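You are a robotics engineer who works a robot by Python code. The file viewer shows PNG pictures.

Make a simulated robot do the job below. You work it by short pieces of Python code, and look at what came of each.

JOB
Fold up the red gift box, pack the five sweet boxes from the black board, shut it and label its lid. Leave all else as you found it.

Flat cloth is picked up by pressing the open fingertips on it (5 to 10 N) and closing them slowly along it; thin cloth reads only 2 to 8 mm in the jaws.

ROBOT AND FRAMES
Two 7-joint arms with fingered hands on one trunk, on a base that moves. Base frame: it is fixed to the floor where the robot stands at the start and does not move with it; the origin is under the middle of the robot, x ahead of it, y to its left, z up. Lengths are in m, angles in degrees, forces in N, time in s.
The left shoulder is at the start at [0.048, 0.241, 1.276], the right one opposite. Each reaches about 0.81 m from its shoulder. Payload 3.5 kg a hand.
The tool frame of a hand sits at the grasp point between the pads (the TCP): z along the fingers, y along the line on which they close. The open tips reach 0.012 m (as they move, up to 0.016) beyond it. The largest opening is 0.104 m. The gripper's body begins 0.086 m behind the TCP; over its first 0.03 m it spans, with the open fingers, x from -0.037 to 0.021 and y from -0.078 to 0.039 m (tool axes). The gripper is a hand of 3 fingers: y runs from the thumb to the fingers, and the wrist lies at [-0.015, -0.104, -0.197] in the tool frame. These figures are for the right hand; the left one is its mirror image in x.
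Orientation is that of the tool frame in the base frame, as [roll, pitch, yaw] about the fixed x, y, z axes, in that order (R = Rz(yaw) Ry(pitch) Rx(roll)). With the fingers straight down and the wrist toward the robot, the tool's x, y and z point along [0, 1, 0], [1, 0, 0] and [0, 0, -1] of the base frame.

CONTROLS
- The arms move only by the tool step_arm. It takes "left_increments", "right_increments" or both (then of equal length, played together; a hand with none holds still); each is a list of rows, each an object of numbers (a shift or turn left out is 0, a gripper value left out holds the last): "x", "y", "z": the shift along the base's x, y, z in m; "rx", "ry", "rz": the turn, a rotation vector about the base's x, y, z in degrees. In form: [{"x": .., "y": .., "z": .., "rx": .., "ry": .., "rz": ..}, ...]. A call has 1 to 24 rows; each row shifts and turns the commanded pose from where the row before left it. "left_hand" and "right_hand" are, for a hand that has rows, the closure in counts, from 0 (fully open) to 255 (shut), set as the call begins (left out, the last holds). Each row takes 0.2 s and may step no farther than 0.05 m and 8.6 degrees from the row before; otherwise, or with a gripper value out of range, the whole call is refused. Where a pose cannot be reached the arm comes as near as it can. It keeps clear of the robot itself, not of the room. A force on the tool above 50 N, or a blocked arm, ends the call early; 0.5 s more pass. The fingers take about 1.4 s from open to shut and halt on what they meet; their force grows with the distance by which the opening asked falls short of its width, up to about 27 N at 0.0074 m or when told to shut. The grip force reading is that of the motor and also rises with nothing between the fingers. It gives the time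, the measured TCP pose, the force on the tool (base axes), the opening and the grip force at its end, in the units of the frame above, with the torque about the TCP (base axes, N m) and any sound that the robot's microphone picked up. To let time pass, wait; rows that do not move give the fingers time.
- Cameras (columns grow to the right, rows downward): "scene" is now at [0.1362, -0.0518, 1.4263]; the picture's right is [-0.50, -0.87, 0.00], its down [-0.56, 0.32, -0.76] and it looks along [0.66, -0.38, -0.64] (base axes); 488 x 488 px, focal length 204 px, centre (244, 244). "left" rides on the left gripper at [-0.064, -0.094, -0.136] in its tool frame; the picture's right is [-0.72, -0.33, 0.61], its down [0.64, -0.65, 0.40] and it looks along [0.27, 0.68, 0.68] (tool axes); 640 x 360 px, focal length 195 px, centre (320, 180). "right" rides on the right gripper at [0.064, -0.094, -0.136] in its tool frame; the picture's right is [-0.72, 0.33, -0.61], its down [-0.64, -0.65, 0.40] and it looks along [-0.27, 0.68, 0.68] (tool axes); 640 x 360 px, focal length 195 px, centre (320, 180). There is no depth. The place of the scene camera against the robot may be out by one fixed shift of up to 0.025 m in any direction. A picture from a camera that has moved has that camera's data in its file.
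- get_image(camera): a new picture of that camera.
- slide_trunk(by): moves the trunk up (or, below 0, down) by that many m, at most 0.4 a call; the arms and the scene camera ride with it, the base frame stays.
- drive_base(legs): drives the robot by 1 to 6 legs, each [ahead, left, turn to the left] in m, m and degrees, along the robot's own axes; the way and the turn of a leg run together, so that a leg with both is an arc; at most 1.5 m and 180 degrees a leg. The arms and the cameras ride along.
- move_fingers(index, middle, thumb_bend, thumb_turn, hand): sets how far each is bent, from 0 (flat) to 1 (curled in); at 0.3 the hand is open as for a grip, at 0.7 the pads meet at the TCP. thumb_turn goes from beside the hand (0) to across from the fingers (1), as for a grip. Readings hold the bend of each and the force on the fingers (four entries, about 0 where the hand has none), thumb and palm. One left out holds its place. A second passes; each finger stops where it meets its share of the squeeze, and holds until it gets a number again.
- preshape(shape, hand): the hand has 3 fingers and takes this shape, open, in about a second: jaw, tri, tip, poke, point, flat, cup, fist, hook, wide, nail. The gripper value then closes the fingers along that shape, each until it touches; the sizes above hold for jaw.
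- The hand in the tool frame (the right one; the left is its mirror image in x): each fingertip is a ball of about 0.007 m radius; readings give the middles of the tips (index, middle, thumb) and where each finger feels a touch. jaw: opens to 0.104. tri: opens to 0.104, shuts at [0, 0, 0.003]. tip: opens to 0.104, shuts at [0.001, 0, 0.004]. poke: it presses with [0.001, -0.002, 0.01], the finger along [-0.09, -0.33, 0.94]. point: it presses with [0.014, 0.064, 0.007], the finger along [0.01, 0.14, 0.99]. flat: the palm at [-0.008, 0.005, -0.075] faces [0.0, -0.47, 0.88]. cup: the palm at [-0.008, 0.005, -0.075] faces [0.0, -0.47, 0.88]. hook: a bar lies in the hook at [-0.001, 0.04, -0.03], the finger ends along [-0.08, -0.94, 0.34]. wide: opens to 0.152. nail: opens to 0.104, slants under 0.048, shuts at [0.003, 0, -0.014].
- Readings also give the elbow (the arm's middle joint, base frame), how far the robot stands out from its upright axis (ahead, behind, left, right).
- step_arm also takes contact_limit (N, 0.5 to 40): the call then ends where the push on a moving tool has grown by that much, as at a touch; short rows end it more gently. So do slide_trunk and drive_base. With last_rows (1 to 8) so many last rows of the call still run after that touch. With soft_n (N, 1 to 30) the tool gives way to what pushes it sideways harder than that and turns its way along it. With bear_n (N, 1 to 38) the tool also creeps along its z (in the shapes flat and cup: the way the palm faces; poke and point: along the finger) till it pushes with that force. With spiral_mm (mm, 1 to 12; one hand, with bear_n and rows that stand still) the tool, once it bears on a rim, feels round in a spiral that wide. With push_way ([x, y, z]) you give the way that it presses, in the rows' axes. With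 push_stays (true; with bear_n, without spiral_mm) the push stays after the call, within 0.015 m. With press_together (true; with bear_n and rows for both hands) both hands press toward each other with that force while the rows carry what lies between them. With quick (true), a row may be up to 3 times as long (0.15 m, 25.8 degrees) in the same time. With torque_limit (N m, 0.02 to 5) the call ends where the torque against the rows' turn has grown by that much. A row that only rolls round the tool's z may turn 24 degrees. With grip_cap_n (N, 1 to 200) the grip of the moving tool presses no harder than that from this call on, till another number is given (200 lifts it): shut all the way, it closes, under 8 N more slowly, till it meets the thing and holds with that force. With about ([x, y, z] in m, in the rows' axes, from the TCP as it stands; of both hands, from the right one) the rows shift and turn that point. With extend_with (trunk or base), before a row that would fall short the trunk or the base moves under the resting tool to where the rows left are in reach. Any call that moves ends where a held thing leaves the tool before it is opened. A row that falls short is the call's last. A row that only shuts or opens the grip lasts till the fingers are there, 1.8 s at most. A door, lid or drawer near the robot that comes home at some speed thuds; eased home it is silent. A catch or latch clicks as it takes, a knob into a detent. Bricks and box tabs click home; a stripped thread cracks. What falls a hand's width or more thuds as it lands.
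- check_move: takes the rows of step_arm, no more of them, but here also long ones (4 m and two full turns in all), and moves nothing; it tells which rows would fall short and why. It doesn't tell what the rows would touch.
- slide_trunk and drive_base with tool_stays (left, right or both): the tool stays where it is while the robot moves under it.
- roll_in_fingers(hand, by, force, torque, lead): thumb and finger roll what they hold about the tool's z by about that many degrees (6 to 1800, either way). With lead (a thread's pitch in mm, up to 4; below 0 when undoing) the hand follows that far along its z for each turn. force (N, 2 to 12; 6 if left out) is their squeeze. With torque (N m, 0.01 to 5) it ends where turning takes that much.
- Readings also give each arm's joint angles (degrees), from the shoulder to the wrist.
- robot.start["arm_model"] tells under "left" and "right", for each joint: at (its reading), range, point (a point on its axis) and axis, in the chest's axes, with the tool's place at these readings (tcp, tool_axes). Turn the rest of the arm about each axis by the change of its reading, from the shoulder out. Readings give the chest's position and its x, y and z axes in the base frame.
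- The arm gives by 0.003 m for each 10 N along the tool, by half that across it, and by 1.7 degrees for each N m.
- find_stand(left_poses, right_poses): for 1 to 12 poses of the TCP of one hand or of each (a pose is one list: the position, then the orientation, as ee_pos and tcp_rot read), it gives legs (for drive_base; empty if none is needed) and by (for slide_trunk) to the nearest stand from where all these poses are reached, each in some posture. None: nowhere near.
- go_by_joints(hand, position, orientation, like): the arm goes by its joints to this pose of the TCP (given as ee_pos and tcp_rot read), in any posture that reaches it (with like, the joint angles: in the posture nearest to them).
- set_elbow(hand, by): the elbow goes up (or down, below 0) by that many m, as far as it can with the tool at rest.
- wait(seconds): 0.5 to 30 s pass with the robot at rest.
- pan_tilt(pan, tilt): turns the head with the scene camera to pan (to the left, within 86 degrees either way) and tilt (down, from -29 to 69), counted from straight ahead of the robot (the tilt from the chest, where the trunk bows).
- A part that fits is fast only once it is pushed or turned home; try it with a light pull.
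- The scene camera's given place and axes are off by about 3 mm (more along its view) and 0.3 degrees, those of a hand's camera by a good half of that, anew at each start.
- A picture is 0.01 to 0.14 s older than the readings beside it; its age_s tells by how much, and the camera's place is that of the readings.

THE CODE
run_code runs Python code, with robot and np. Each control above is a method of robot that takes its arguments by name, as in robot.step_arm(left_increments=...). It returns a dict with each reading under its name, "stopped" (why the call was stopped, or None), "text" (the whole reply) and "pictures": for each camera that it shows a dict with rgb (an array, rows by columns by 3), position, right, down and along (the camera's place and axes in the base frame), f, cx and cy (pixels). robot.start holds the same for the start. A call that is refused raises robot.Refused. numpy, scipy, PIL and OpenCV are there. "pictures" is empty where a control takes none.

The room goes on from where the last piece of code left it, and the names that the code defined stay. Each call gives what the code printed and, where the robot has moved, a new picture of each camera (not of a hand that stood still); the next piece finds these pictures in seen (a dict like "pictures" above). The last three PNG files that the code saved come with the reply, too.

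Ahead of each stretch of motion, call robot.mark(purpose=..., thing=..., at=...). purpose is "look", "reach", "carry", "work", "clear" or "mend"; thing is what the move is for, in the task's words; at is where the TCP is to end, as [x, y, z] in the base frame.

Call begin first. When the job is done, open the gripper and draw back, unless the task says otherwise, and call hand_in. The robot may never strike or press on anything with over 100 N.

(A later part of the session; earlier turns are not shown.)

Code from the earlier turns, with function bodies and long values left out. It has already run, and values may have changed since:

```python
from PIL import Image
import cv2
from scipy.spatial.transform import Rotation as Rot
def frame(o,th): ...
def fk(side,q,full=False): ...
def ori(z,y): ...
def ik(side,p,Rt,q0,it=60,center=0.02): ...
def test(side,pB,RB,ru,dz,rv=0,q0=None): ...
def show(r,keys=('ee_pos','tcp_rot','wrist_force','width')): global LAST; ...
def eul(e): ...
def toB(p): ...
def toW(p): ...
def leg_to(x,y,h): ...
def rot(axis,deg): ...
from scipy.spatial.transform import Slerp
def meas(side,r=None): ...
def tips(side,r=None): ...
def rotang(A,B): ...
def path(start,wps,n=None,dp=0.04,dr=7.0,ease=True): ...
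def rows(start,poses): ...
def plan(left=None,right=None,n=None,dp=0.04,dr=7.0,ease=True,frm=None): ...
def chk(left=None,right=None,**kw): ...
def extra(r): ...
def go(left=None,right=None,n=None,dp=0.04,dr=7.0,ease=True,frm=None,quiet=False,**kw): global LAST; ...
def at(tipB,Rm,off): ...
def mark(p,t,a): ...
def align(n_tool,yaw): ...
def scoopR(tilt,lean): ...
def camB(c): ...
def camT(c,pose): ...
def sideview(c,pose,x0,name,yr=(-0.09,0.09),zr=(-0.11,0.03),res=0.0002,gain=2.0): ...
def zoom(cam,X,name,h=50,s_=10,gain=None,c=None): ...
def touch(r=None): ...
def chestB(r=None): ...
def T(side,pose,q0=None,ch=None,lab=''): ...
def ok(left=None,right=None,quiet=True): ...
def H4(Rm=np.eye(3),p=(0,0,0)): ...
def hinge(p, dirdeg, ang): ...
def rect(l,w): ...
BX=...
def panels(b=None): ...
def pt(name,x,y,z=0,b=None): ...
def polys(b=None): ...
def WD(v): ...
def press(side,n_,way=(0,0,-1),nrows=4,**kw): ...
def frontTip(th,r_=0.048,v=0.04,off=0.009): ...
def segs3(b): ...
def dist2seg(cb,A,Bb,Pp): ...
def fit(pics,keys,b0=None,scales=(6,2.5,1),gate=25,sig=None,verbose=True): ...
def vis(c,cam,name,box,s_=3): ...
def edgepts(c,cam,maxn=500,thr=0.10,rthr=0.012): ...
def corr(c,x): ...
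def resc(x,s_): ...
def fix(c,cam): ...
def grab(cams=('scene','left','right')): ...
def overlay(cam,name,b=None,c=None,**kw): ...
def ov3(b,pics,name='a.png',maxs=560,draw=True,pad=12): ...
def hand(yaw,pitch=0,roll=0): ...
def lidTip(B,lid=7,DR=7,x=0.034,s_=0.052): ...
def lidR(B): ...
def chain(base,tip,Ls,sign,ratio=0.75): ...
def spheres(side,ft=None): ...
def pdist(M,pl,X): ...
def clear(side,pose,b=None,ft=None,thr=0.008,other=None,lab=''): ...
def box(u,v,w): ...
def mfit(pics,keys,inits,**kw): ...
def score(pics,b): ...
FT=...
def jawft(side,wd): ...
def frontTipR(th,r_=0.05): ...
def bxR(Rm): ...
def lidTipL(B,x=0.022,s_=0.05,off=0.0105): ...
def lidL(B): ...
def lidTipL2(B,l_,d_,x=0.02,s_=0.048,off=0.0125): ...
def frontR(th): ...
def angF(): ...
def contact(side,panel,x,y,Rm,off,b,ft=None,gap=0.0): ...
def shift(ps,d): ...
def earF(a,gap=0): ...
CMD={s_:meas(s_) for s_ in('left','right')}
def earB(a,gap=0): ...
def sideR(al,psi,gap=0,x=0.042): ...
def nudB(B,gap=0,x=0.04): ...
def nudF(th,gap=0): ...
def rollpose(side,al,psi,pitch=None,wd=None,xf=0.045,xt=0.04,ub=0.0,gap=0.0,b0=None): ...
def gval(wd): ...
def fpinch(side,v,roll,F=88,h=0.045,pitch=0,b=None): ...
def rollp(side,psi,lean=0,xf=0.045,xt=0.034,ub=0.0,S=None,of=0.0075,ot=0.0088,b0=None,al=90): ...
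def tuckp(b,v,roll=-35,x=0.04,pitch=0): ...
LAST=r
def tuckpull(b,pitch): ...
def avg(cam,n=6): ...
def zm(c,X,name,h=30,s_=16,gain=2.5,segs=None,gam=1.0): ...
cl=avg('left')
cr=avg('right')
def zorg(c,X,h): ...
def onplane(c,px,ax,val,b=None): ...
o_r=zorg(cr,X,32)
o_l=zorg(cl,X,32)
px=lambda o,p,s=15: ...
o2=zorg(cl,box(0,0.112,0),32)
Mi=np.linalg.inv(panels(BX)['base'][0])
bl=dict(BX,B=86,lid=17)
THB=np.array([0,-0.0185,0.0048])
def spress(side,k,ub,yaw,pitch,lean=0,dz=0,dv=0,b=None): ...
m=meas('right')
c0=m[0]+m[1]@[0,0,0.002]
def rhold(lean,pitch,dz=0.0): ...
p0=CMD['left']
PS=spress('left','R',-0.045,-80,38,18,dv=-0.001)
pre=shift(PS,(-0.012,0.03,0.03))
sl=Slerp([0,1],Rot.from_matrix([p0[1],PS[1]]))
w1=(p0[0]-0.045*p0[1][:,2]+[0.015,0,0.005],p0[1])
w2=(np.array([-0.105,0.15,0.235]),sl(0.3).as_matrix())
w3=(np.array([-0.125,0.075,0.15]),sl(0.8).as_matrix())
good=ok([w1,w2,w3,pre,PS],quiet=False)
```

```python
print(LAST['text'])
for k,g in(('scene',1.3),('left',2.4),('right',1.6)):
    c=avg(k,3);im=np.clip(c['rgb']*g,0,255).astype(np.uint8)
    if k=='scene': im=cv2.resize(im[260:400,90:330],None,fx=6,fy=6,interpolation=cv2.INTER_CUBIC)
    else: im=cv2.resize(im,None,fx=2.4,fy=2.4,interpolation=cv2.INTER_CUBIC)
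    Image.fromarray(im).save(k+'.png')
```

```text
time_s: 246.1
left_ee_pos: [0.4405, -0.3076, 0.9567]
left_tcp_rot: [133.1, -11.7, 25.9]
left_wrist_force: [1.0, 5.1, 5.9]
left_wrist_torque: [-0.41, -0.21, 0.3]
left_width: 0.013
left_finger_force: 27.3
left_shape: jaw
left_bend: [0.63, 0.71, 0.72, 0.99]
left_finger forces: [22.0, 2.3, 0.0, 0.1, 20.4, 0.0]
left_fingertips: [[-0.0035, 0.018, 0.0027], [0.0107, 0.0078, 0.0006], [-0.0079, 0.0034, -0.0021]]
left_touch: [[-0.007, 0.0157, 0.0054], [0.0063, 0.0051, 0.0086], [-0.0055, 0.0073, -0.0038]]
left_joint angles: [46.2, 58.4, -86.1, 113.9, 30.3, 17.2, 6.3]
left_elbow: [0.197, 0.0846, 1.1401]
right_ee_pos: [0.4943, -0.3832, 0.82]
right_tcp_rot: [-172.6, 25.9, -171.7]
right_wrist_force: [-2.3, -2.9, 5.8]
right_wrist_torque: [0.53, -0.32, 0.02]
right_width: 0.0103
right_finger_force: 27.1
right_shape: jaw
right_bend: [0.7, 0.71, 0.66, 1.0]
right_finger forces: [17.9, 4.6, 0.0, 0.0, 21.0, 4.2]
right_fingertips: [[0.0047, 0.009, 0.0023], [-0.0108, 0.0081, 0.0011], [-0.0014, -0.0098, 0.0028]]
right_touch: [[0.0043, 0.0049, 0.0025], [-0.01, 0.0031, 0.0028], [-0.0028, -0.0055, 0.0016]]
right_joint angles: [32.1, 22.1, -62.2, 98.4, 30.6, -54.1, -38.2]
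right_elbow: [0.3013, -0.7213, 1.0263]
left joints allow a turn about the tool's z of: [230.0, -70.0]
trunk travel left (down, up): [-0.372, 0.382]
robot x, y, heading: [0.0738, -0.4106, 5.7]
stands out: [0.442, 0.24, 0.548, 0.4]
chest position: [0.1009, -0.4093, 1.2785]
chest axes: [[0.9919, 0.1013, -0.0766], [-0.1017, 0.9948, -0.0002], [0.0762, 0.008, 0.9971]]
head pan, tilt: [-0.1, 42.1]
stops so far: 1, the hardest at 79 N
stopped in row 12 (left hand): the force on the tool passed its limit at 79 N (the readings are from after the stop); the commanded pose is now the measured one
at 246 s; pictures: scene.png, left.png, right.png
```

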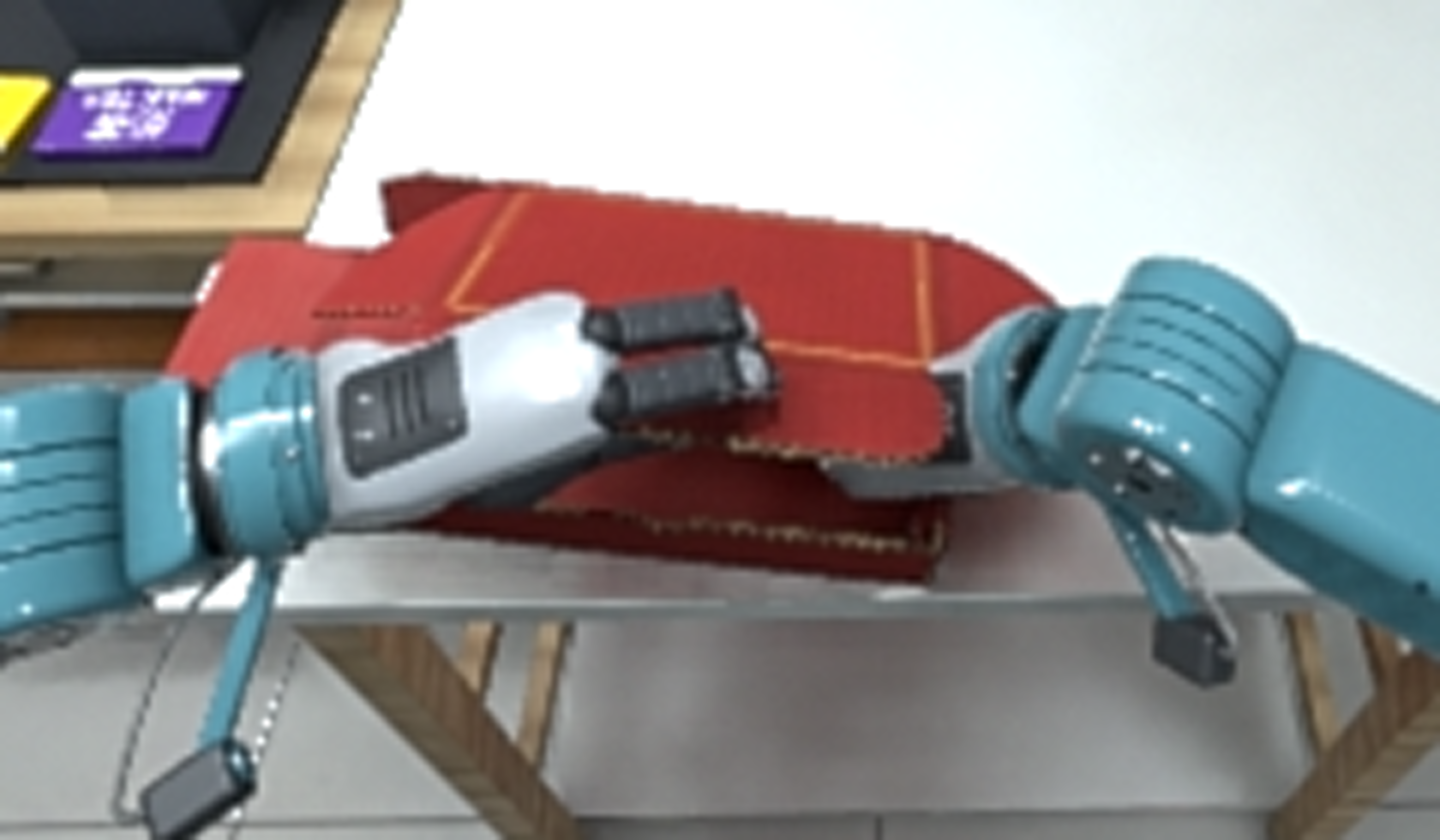

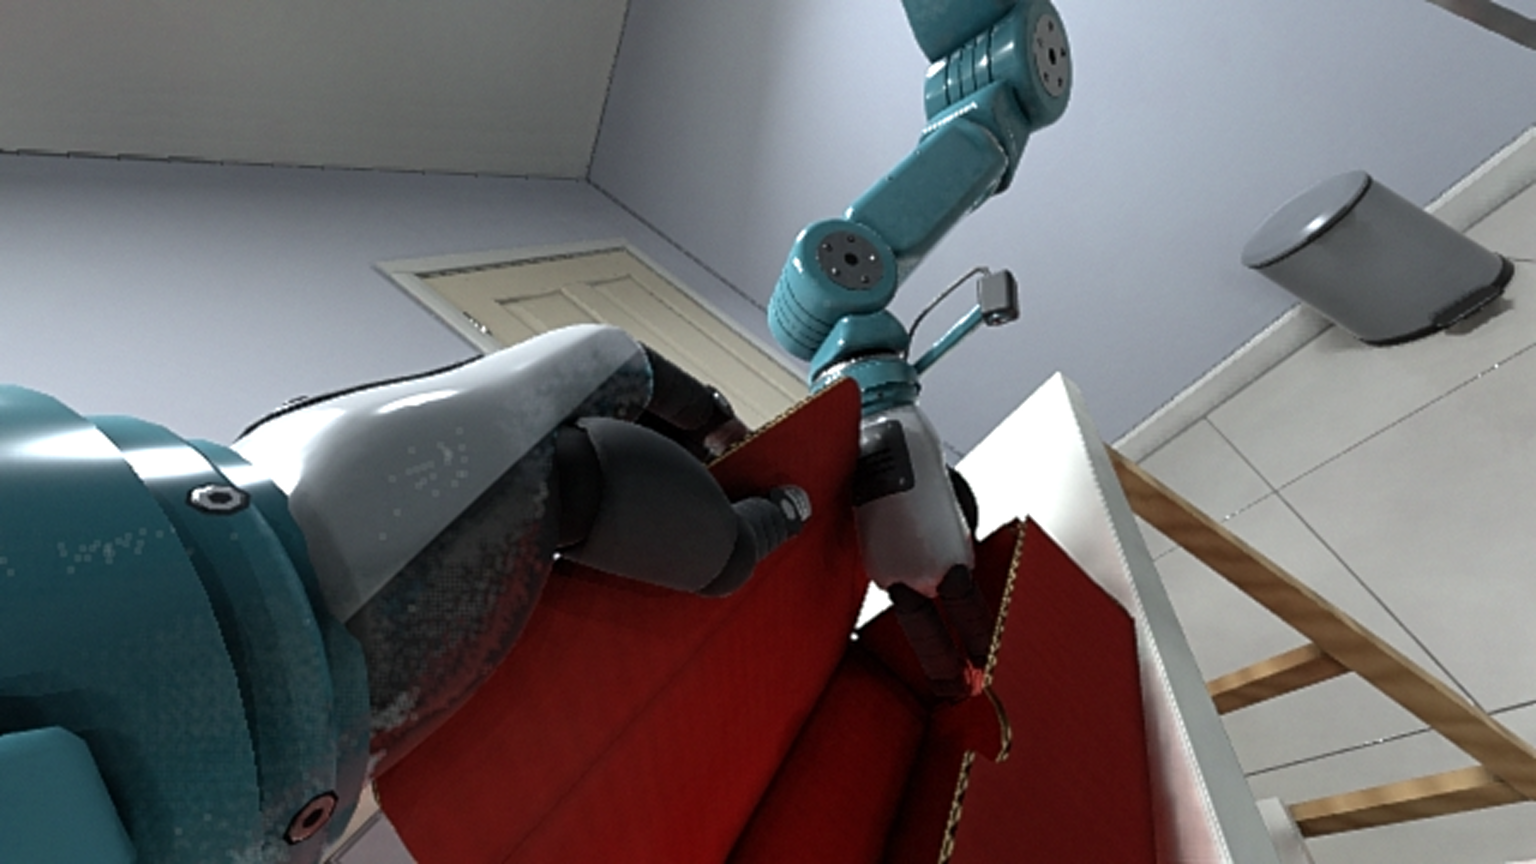

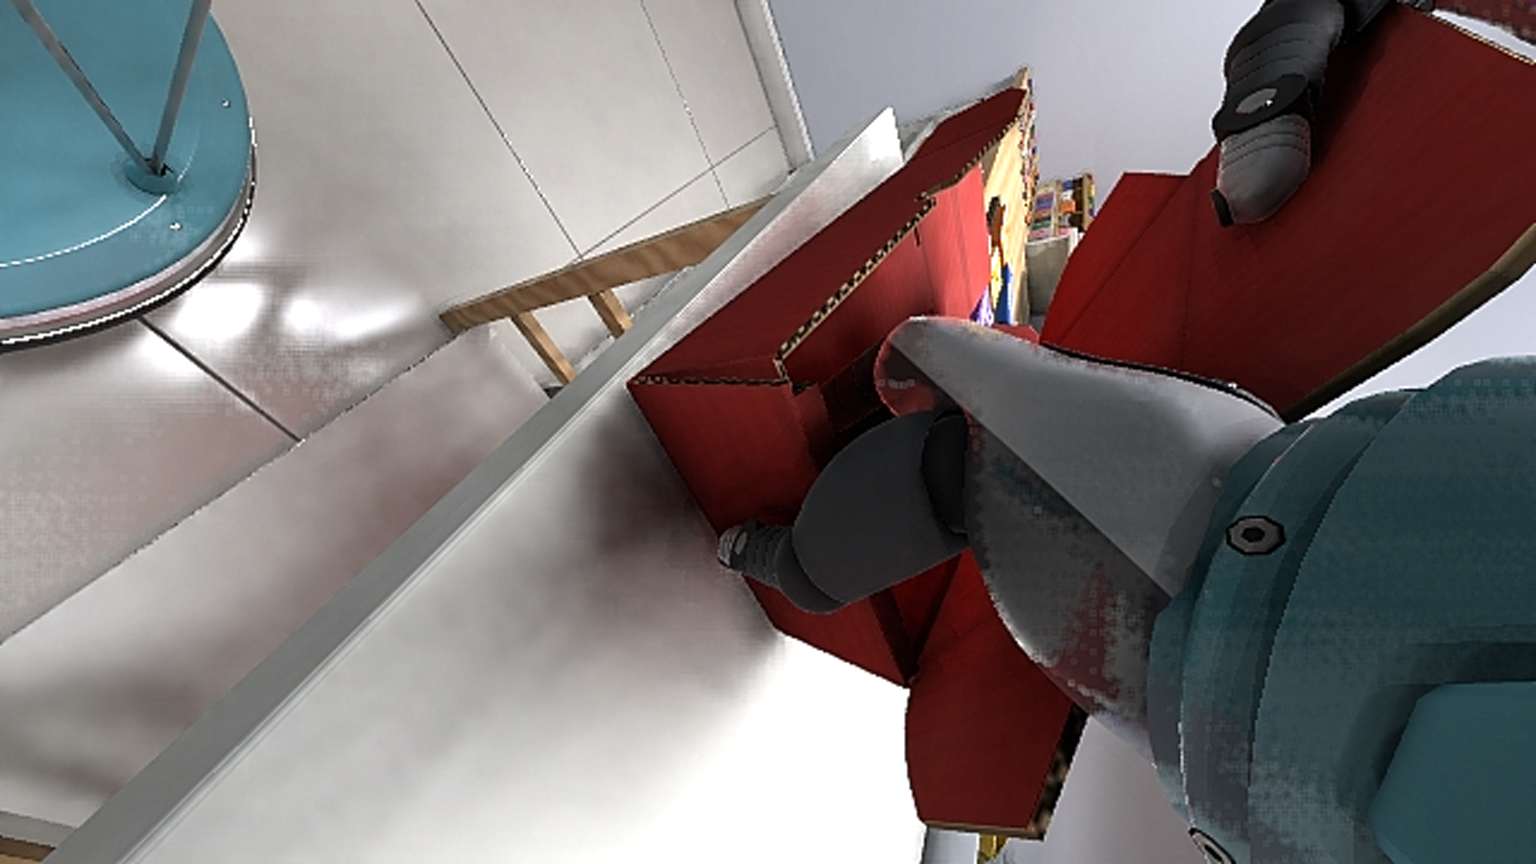

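```python
CMD['left']=meas('left');CMD['right']=meas('right')
ps=shift(CMD['left'],(0.0,0.012,0.008))
mark('mend','lid of the red gift box',ps[0])
r=go([ps],None,n=3,left_hand=150,quiet=True);show(r);touch(r)
pics=grab()
b=mfit(pics,['u','v','w','yaw','pitch','roll','F','B','lid','T','DR','DL'],[dict(u=-0.055,v=0.10,yaw=-5,B=90,lid=40,DR=-30,T=0),dict(u=-0.06,v=0.10,yaw=-4,B=88,lid=45,DR=-50,T=0,pitch=-5),dict(u=-0.055,v=0.10,yaw=-5,B=92,lid=35,DR=-20,T=-5,pitch=-3)]);ov3(b,pics,'a.png')
```

```text
>> left joints allow a turn about the tool's z of: [230.0, -70.0]
  >> stops so far: 1, the hardest at 79 N
t 248.0 stopped: None
L B [-0.1171  0.0782  0.1656] z [ 0.36 -0.63 -0.69] y [ 0.1  -0.71  0.7 ] F [ 1.  -0.6  2. ] w 0.0505 ff [1.1, 0.1, 0.0, 0.0, 0.1, 0.0] q [ 50.  61. -89. 115.  29.  18.  10.]
R B [-0.0681 -0.0132  0.0223] z [ 0.43 -0.12 -0.9 ] y [ 0.02  0.99 -0.13] F [-1.6  1.   6.8] w 0.0102 ff [15.8, 6.6, 0.0, 0.1, 21.3, 0.1] q [ 33.  21. -62.  98.  31. -55. -38.]
['left_touch: [[-0.012, 0.0371, 0.0046], -, -]', 'right_touch: [[0.006, 0.0056, 0.003], [-0.0096, 0.0034, 0.0024], [-0.0035, -0.0051, 0.0006]]']
{'u': -0.0604, 'v': 0.1055, 'w': 0.0016, 'yaw': -1.0, 'pitch': 1.4, 'roll': 1.0, 'F': 82.2, 'B': 84.9, 'lid': 46.8, 'T': 14.4, 'DR': 7.7, 'DL': 34.7} [806, 1314, 2144]
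{'u': -0.0597, 'v': 0.1049, 'w': 0.0014, 'yaw': -1.5, 'pitch': 0.3, 'roll': 0.3, 'F': 83.5, 'B': 87.0, 'lid': 53.9, 'T': -14.7, 'DR': -60.6, 'DL': 17.7} [775, 1535, 2637]
{'u': -0.0611, 'v': 0.0999, 'w': 0.0053, 'yaw': -1.6, 'pitch': -1.0, 'roll': 0.1, 'F': 84.5, 'B': 96.5, 'lid': 20.8, 'T': 52.0, 'DR': 15.8, 'DL': 45.7} [762, 1151, 2305]
at 248 s; pictures: scene, left, a.png
```

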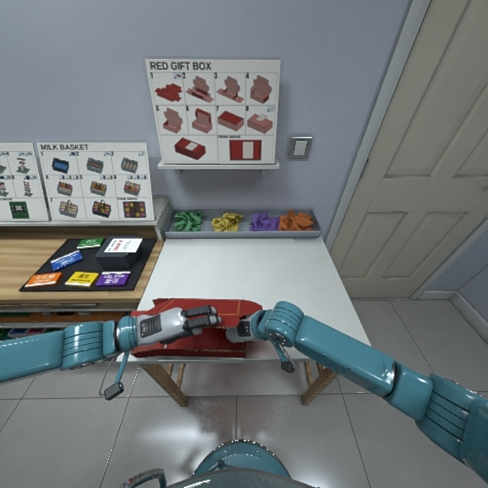

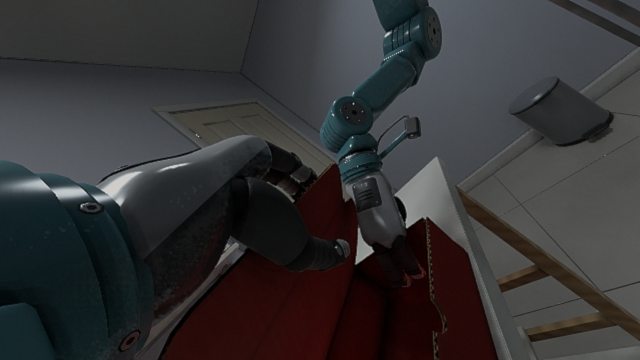

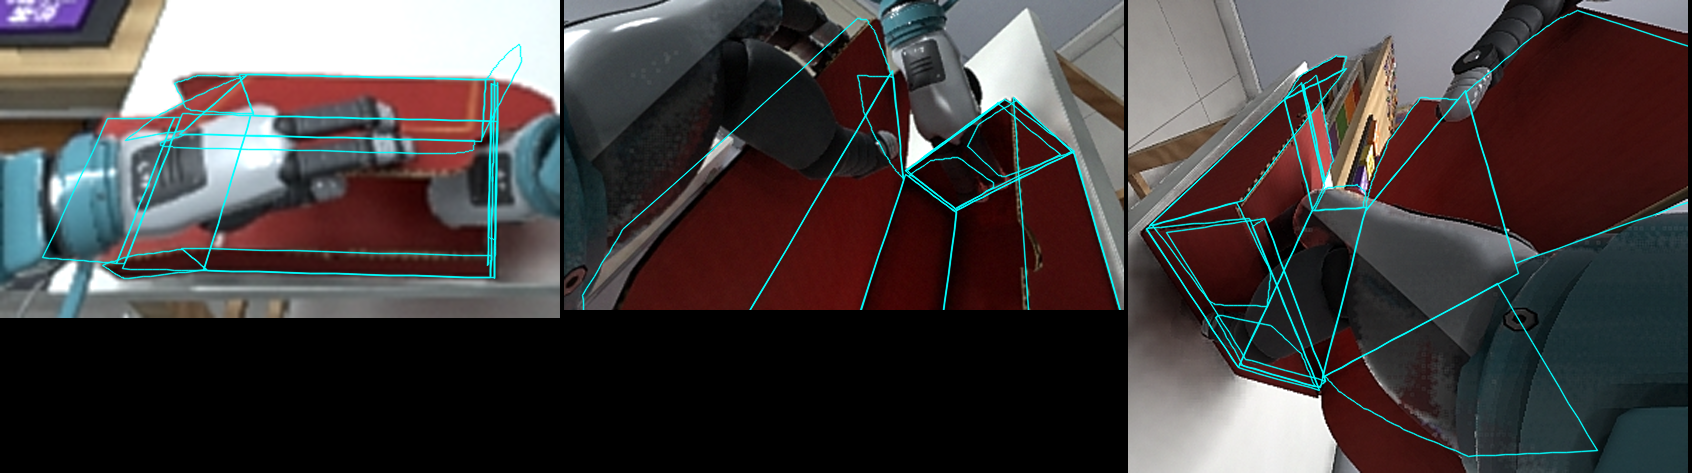

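```python
b=fit(pics,['u','v','yaw','F','B','lid','T','DR','DL'],dict(BX,u=-0.06,v=0.105,yaw=-1.5,B=87,lid=48,T=0,DR=-10,DL=19,F=84));ov3(b,pics,'a.png');BX.update(b)
def mind(side,pose,b,ft=None,keys=None,skip=()):
    nm,Pp,rs=spheres(side,ft);X=pose[0]+Pp@pose[1].T;best=(1,'','')
    for k,(M,pl) in panels(b).items():
        if (keys and k not in keys) or k in skip: continue
        d=pdist(M,pl,X)-rs;i=d.argmin()
        if d[i]<best[0]: best=(d[i],k,nm[i])
    return best
CMD['left']=meas('left');p0=CMD['left']
Wp=[tuckp(dict(BX,lid=l,T=0),v,rl,x=0.038,pitch=pi) for l,v,rl,pi in((34,0.005,-48,30),(18,0.03,-42,15),(3,0.04,-40,2))]
for w in [p0]+path(p0,Wp,dp=0.015,dr=7):
    ls=np.arange(-10,60,1.0);ds=[mind('left',w,dict(BX,lid=l),None,('T','lid','DL')) for l in ls]
    l0=np.degrees(np.arctan2(*( (w[0]-pt('lid',0,0))@rot([0,0,1],BX['yaw']))[[2,0]]))-BX['B']
    sel=[i for i,l in enumerate(ls) if abs(l-l0)<7];i=max(sel,key=lambda i:ds[i][0])
    print(w[0].round(3),round(l0),'best',ls[i],round(ds[i][0]*1000),ds[i][1:])
print(ok(Wp))
```

```text
{'u': -0.061, 'v': 0.1008, 'yaw': -1.6, 'F': 83.4, 'B': 82.2, 'lid': 51.1, 'T': 8.3, 'DR': 11.6, 'DL': 29.4} inl [0.64, 0.19, 0.31] cost 1496.4
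[-0.117  0.078  0.166] 62 best 57.0 0 ('T', 'thumb0')
[-0.114  0.08   0.169] 60 best 55.0 1 ('T', 'indextip')
[-0.108  0.083  0.175] 57 best 52.0 5 ('T', 'indextip')
[-0.101  0.086  0.182] 54 best 50.0 8 ('T', 'thumb0')
[-0.095  0.089  0.188] 51 best 47.0 10 ('T', 'palm')
[-0.089  0.092  0.195] 48 best 45.0 12 ('T', 'palm')
[-0.083  0.095  0.201] 45 best 43.0 13 ('T', 'palm')
[-0.076  0.098  0.207] 42 best 42.0 13 ('T', 'thumb0')
[-0.07   0.101  0.214] 39 best 40.0 14 ('T', 'thumbtip')
[-0.064  0.104  0.22 ] 36 best 36.0 14 ('T', 'palm')
[-0.055  0.108  0.226] 33 best 33.0 15 ('T', 'palm')
[-0.043  0.114  0.23 ] 28 best 26.0 16 ('T', 'palm')
[-0.03   0.121  0.234] 24 best 22.0 18 ('T', 'middletip')
[-0.017  0.127  0.238] 20 best 18.0 19 ('T', 'middletip')
[-0.003  0.131  0.24 ] 15 best 14.0 20 ('T', 'thumbtip')
[0.011 0.134 0.241] 10 best 9.0 20 ('T', 'middletip')
[0.026 0.137 0.242] 5 best 4.0 20 ('T', 'middletip')
[0.033 0.138 0.242] 3 best 2.0 20 ('T', 'thumbtip')
True
at 248 s; pictures: scene, a.png
```

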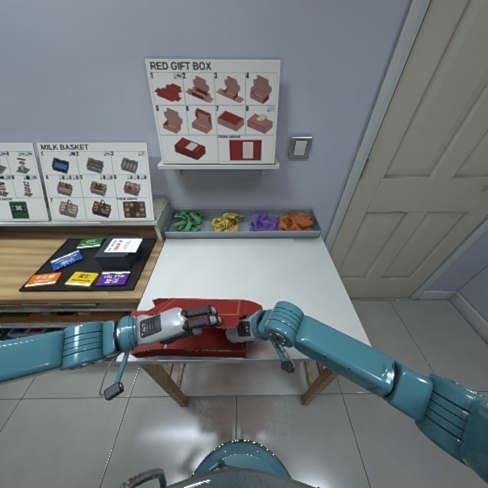

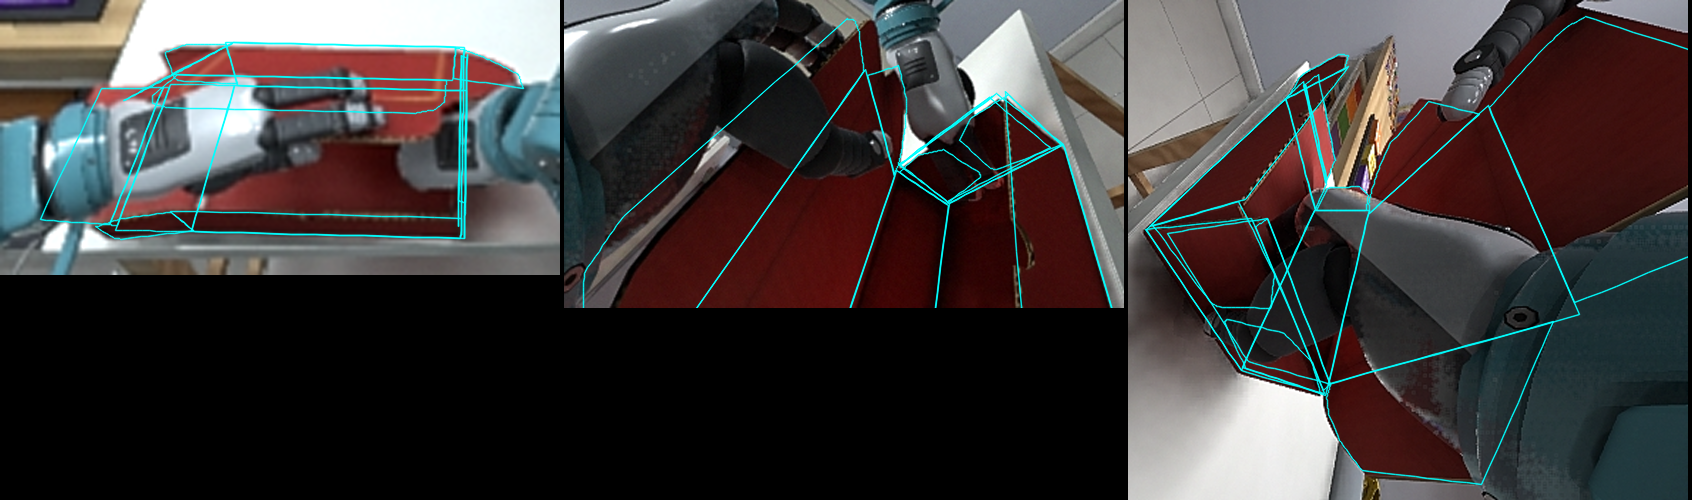

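```python
mark('mend','lid of the red gift box',Wp[1][0])
r=go(Wp[:1],None,dp=0.02,contact_limit=6,quiet=True);show(r)
if not r['stopped']:
    r=go(Wp[1:2],None,dp=0.015,quiet=True);show(r);touch(r)
pics=grab()
b=mfit(pics,['u','v','yaw','F','B','lid','T','DR','DL'],[dict(u=-0.06,v=0.103,yaw=-1.5,B=87,lid=20,DR=-5,T=0,DL=19),dict(u=-0.06,v=0.103,yaw=-1.5,B=84,lid=24,DR=-20,T=5,DL=19)]);ov3(b,pics,'a.png')
```

```text
>> left joints allow a turn about the tool's z of: [10.0, -40.0]
  >> stops so far: 1, the hardest at 79 N
t 252.4 stopped: None
L B [-0.0607  0.1048  0.2243] z [ 0.31 -0.75 -0.58] y [ 0.87 -0.03  0.5 ] F [ 0.2 -0.2 -0.1] w 0.0435 ff [0.0, 0.0, 0.0, 0.0, 0.0, 0.1] q [ -4.  29. -13. 127.  48. -30.  21.]
R B [-0.0676 -0.013   0.0224] z [ 0.43 -0.12 -0.9 ] y [ 0.02  0.99 -0.13] F [1.7 1.2 7.2] w 0.0102 ff [18.2, 6.0, 0.0, 0.0, 23.0, 0.0] q [ 33.  21. -62.  98.  31. -55. -38.]
  >> left joints allow a turn about the tool's z of: [200.0, -70.0]
  >> stops so far: 1, the hardest at 79 N
t 253.9 stopped: None
L B [-0.0139  0.1289  0.2398] z [ 0.17 -0.67 -0.72] y [ 0.97 -0.03  0.26] F [ 0.1 -0.7 -1.4] w 0.0435 ff [0.1, 0.1, 0.1, 0.1, 0.3, 0.0] q [ 14.  28. -11. 123.  45. -57.  36.]
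R B [-0.0694 -0.0143  0.0213] z [ 0.43 -0.12 -0.9 ] y [ 0.01  0.99 -0.13] F [-1.8 -1.6  6.2] w 0.0107 ff [13.2, 7.6, 0.0, 0.0, 21.4, 0.0] q [ 33.  21. -62.  98.  31. -55. -38.]
['right_touch: [[0.0037, 0.0029, 0.0015], [-0.0127, 0.0048, 0.0028], [-0.0041, -0.0063, 0.0009]]']
{'u': -0.0744, 'v': 0.0979, 'yaw': 5.4, 'F': 84.3, 'B': 85.9, 'lid': 16.2, 'T': 3.2, 'DR': -1.8, 'DL': -4.5} [1114, 1744, 2373]
{'u': -0.0744, 'v': 0.0979, 'yaw': 5.4, 'F': 84.4, 'B': 85.9, 'lid': 16.3, 'T': 3.2, 'DR': -1.8, 'DL': -4.5} [1114, 1745, 2369]
at 254 s; pictures: scene, left, a.png
```

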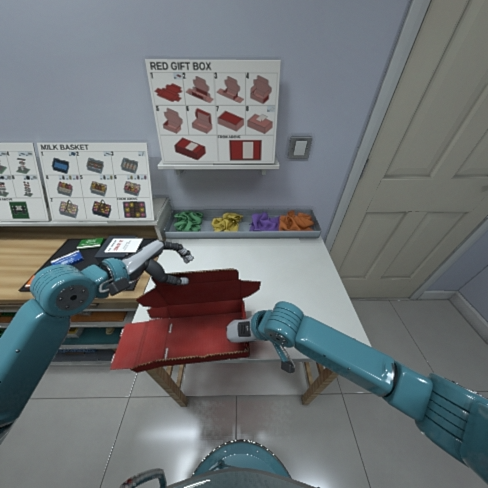

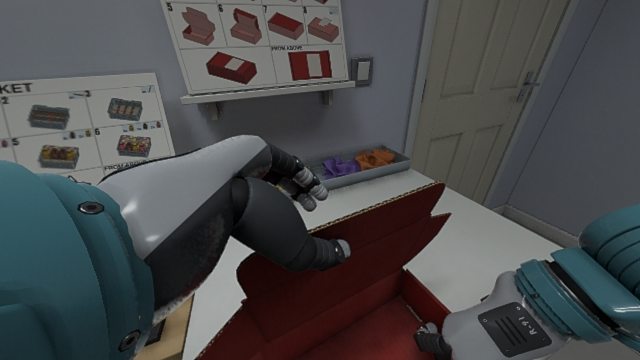

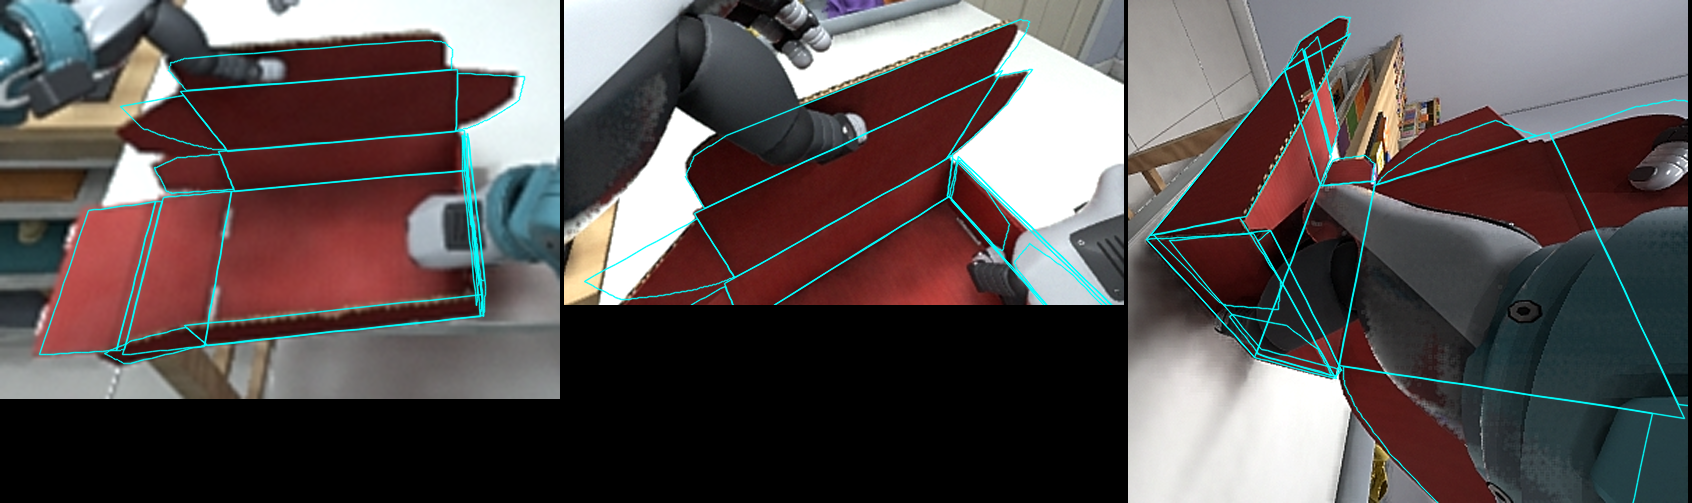

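```python
b=mfit(pics,['u','v','yaw','F','B','lid','T','DR','DL'],[dict(b,DL=28,T=-3,lid=15),dict(b,DL=20,T=-8,lid=17)]);BX.update(b)
cl=avg('left');zm(cl,box(0.03,-0.112,0.03),'a.png',h=32,s_=15,gain=3.5,gam=0.7)
cr=avg('right');X=box(-0.06,-0.115,0.055);zm(cr,X,'b.png',h=32,s_=15,gain=2.5,gam=0.8);o_r=zorg(cr,X,32)
ov3(b,pics,'c.png')
```

```text
{'u': -0.0745, 'v': 0.0979, 'yaw': 5.4, 'F': 84.4, 'B': 86.0, 'lid': 15.5, 'T': 5.2, 'DR': -1.2, 'DL': 21.4} [1176, 1686, 2413]
{'u': -0.0745, 'v': 0.0979, 'yaw': 5.4, 'F': 84.4, 'B': 86.0, 'lid': 15.5, 'T': 5.2, 'DR': -1.2, 'DL': 21.4} [1175, 1687, 2412]
at 254 s; pictures: a.png, b.png, c.png
```

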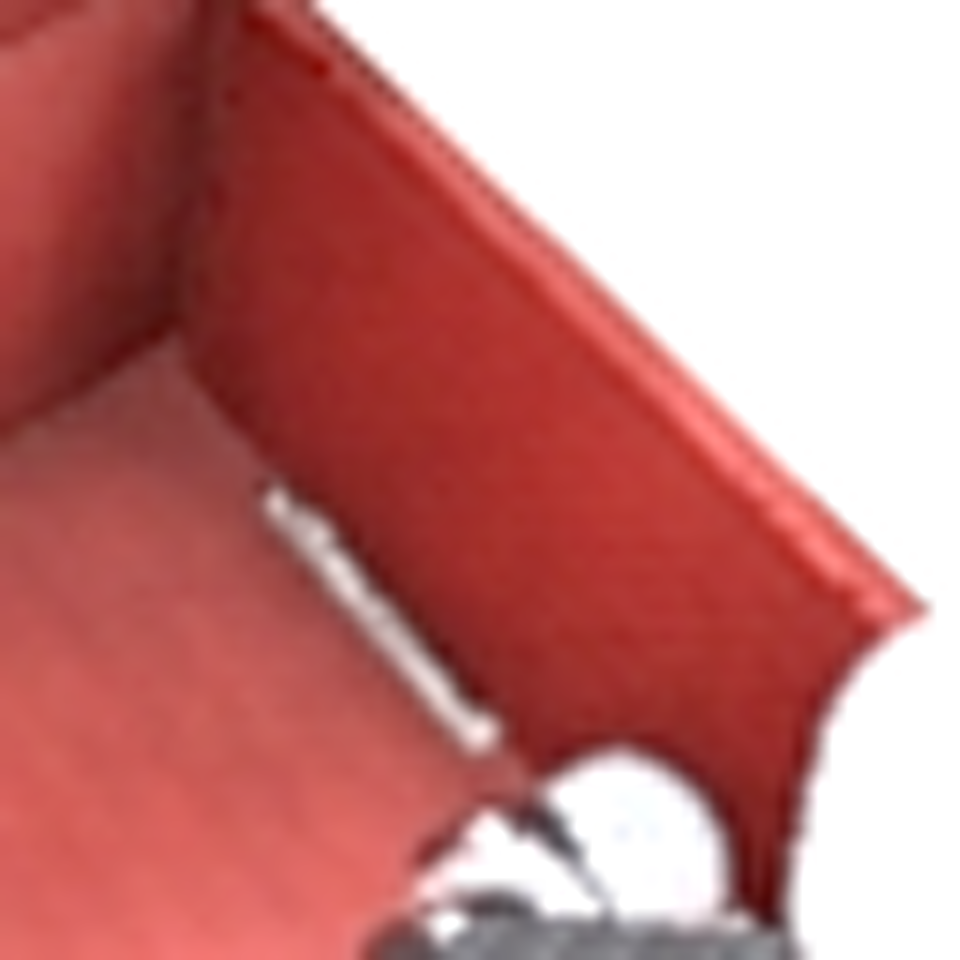

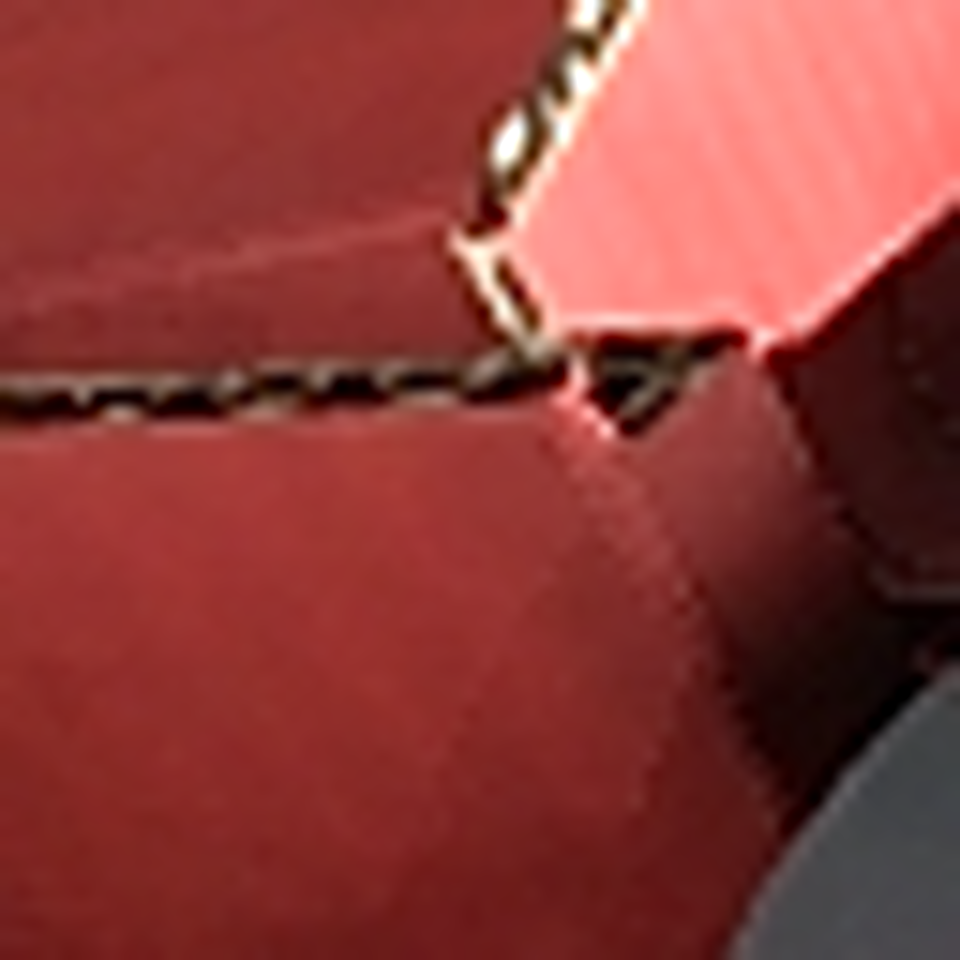

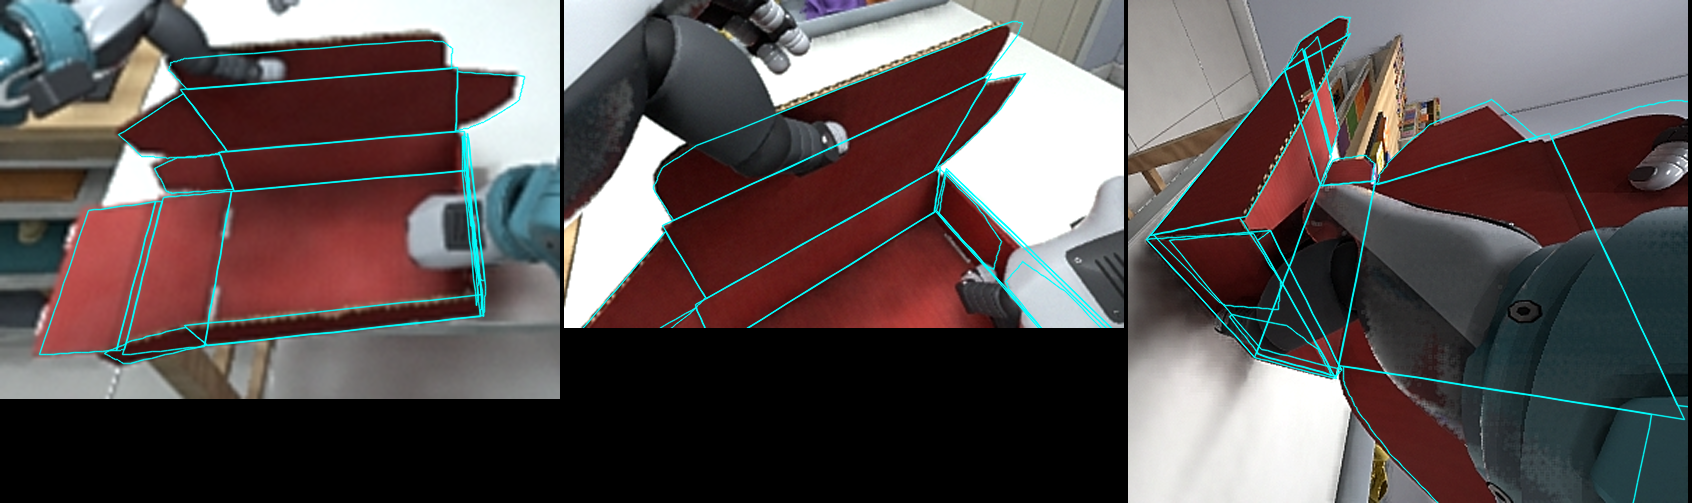

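```python
CMD['left']=meas('left');m=CMD['right']=meas('right')
Rb=rot([0,0,1],BX['yaw'])
def leanR(dl,dp_): return (m[0],Rb@rot([1,0,0],dp_)@rot([0,1,0],-dl)@Rb.T@m[1])
Mi=np.linalg.inv(panels(BX)['base'][0]);tb=lambda X:((np.array(X)@Mi[:3,:3].T+Mi[:3,3])*1000).round(1)
print(tb(tips('right')))
for dl,dp_ in((0,0),(6,4),(11,8)):
    ps=leanR(dl,dp_);print(dl,tb([ps[0]+ps[1]@[x,y,-0.075+0.53*(y-0.005)] for x in(0.021,0.0) for y in(-0.005,0.005,0.015)]).tolist());T('right',ps)
ps=leanR(11,8);pl=shift(CMD['left'],(-0.028,-0.002,-0.006))
print(ok([pl],[ps]))
mark('work','top of the right side wall',ps[0])
go([pl],None,quiet=True,n=3)
r=go(None,[ps],n=10,ease=False,contact_limit=8);touch(r)
pics=grab();b=fit(pics,['u','v','yaw','F','B','lid','T']);ov3(b,pics,'a.png')
```

```text
[[  -7.  -105.3   14.2]
 [   6.8 -104.2   20.5]
 [  -2.  -123.7   18.1]]
0 [[-58.2, -103.2, 81.3], [-54.9, -94.2, 75.3], [-51.7, -85.2, 69.2], [-39.2, -104.1, 90.2], [-35.9, -95.1, 84.2], [-32.7, -86.1, 78.1]]
 [ 33.  22. -63.  98.  31. -55. -38.] e 0.0 0.0 margin 45 elbow [-0.29 -0.33  0.23] wrist [-0.15 -0.09  0.21]
6 [[-64.6, -107.2, 75.9], [-60.7, -97.9, 70.9], [-56.8, -88.5, 65.9], [-46.6, -108.9, 86.7], [-42.7, -99.5, 81.7], [-38.9, -90.1, 76.6]]
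 [ 28.  24. -61. 100.  26. -47. -38.] e 0.0 0.0 margin 44 elbow [-0.32 -0.34  0.22] wrist [-0.17 -0.11  0.2 ]
11 [[-69.4, -110.6, 70.8], [-65.0, -100.9, 66.8], [-60.7, -91.3, 62.8], [-52.4, -113.2, 83.0], [-48.1, -103.5, 79.0], [-43.7, -93.9, 75.0]]
 [ 24.  26. -60. 101.  22. -39. -37.] e 0.0 0.0 margin 43 elbow [-0.33 -0.35  0.22] wrist [-0.19 -0.12  0.18]
True
  >> left joints allow a turn about the tool's z of: [210.0, -120.0]
  >> stops so far: 1, the hardest at 79 N
  >> right joints allow a turn about the tool's z of: [50.0, -220.0]
  >> stops so far: 1, the hardest at 79 N
right err mm [-0.6 -0.3 -0.9] deg 0.7
t 257.4 stopped: None
L B [-0.0405  0.1269  0.2334] z [ 0.17 -0.67 -0.72] y [ 0.97 -0.03  0.26] F [-0.2  0.   0. ] w 0.0435 ff [0.0, 0.0, 0.1, 0.0, 0.0, 0.0] q [  8.  29. -10. 128.  43. -57.  37.]
R B [-0.0701 -0.0147  0.0204] z [ 0.57 -0.01 -0.82] y [0.05 1.   0.03] F [-0.1  0.   3.5] w 0.0104 ff [14.1, 7.0, 0.0, 0.0, 21.2, 0.0] q [ 24.  26. -60. 101.  21. -39. -37.]
['right_touch: [[0.0037, 0.0039, 0.0022], [-0.0124, 0.0054, 0.0022], [-0.0041, -0.0052, 0.0013]]']
{'u': -0.075, 'v': 0.0988, 'yaw': 5.4, 'F': 83.3, 'B': 83.5, 'lid': 25.6, 'T': -1.7} inl [0.76, 0.31, 0.32] cost 1284.0
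at 257 s; pictures: scene, right, left, a.png
```

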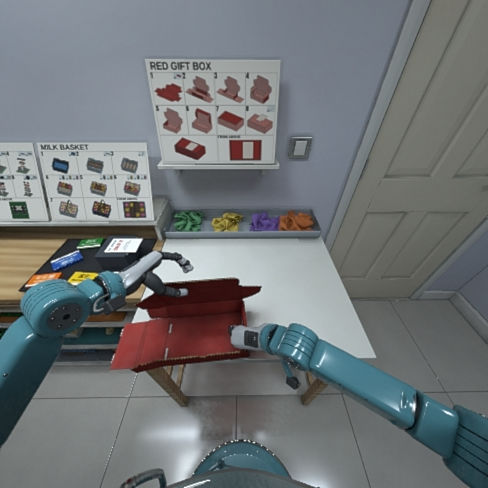

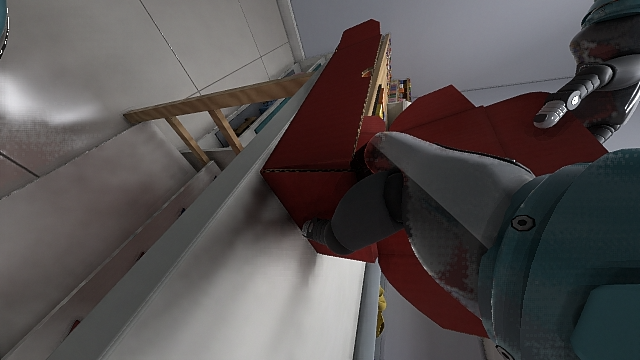

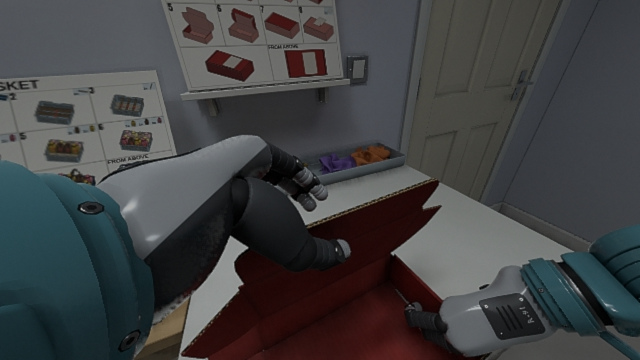

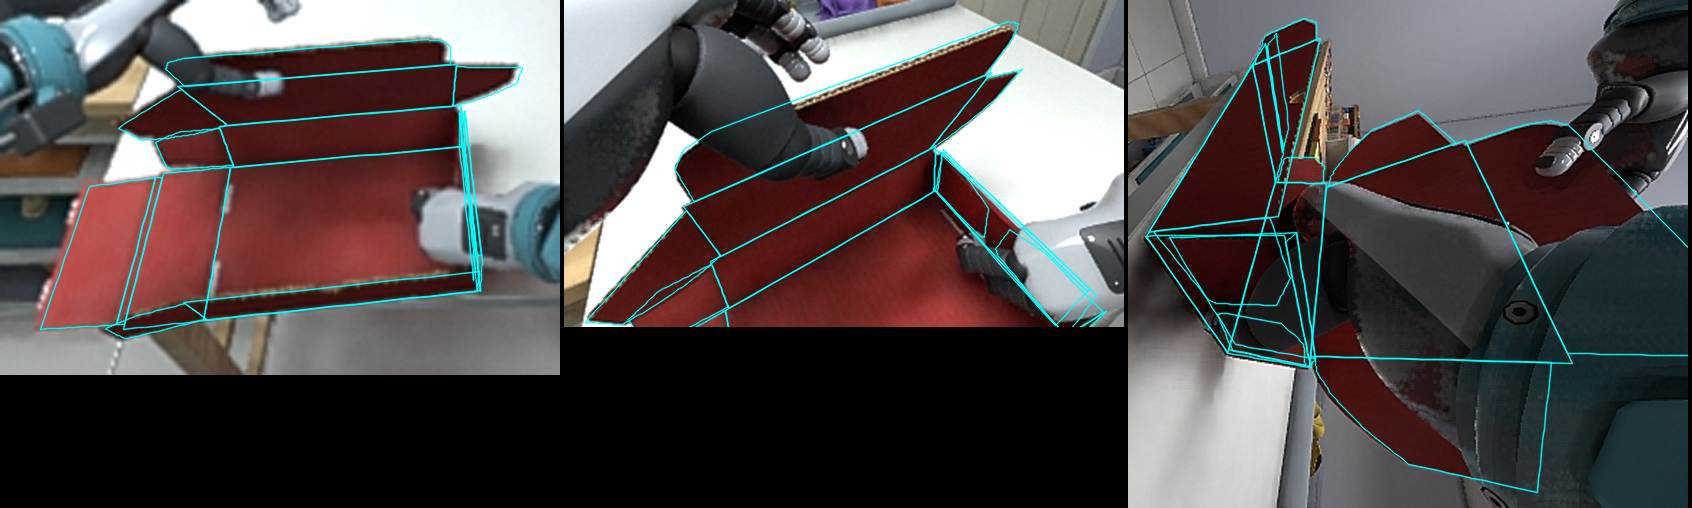

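```python
BX.update(b)
cr=avg('right');X=box(-0.05,-0.11,0.07);zm(cr,X,'b.png',h=60,s_=8,gain=2.5,gam=0.7)
cl=avg('left');zm(cl,box(-0.03,-0.11,0.06),'a.png',h=50,s_=9,gain=2.5,gam=0.8)
print(tb(tips('right')))
```

```text
[[  -5.9 -104.6   13.7]
 [   5.1 -104.6   21.3]
 [  -2.8 -123.4   18.7]]
at 257 s; pictures: b.png, a.png
```

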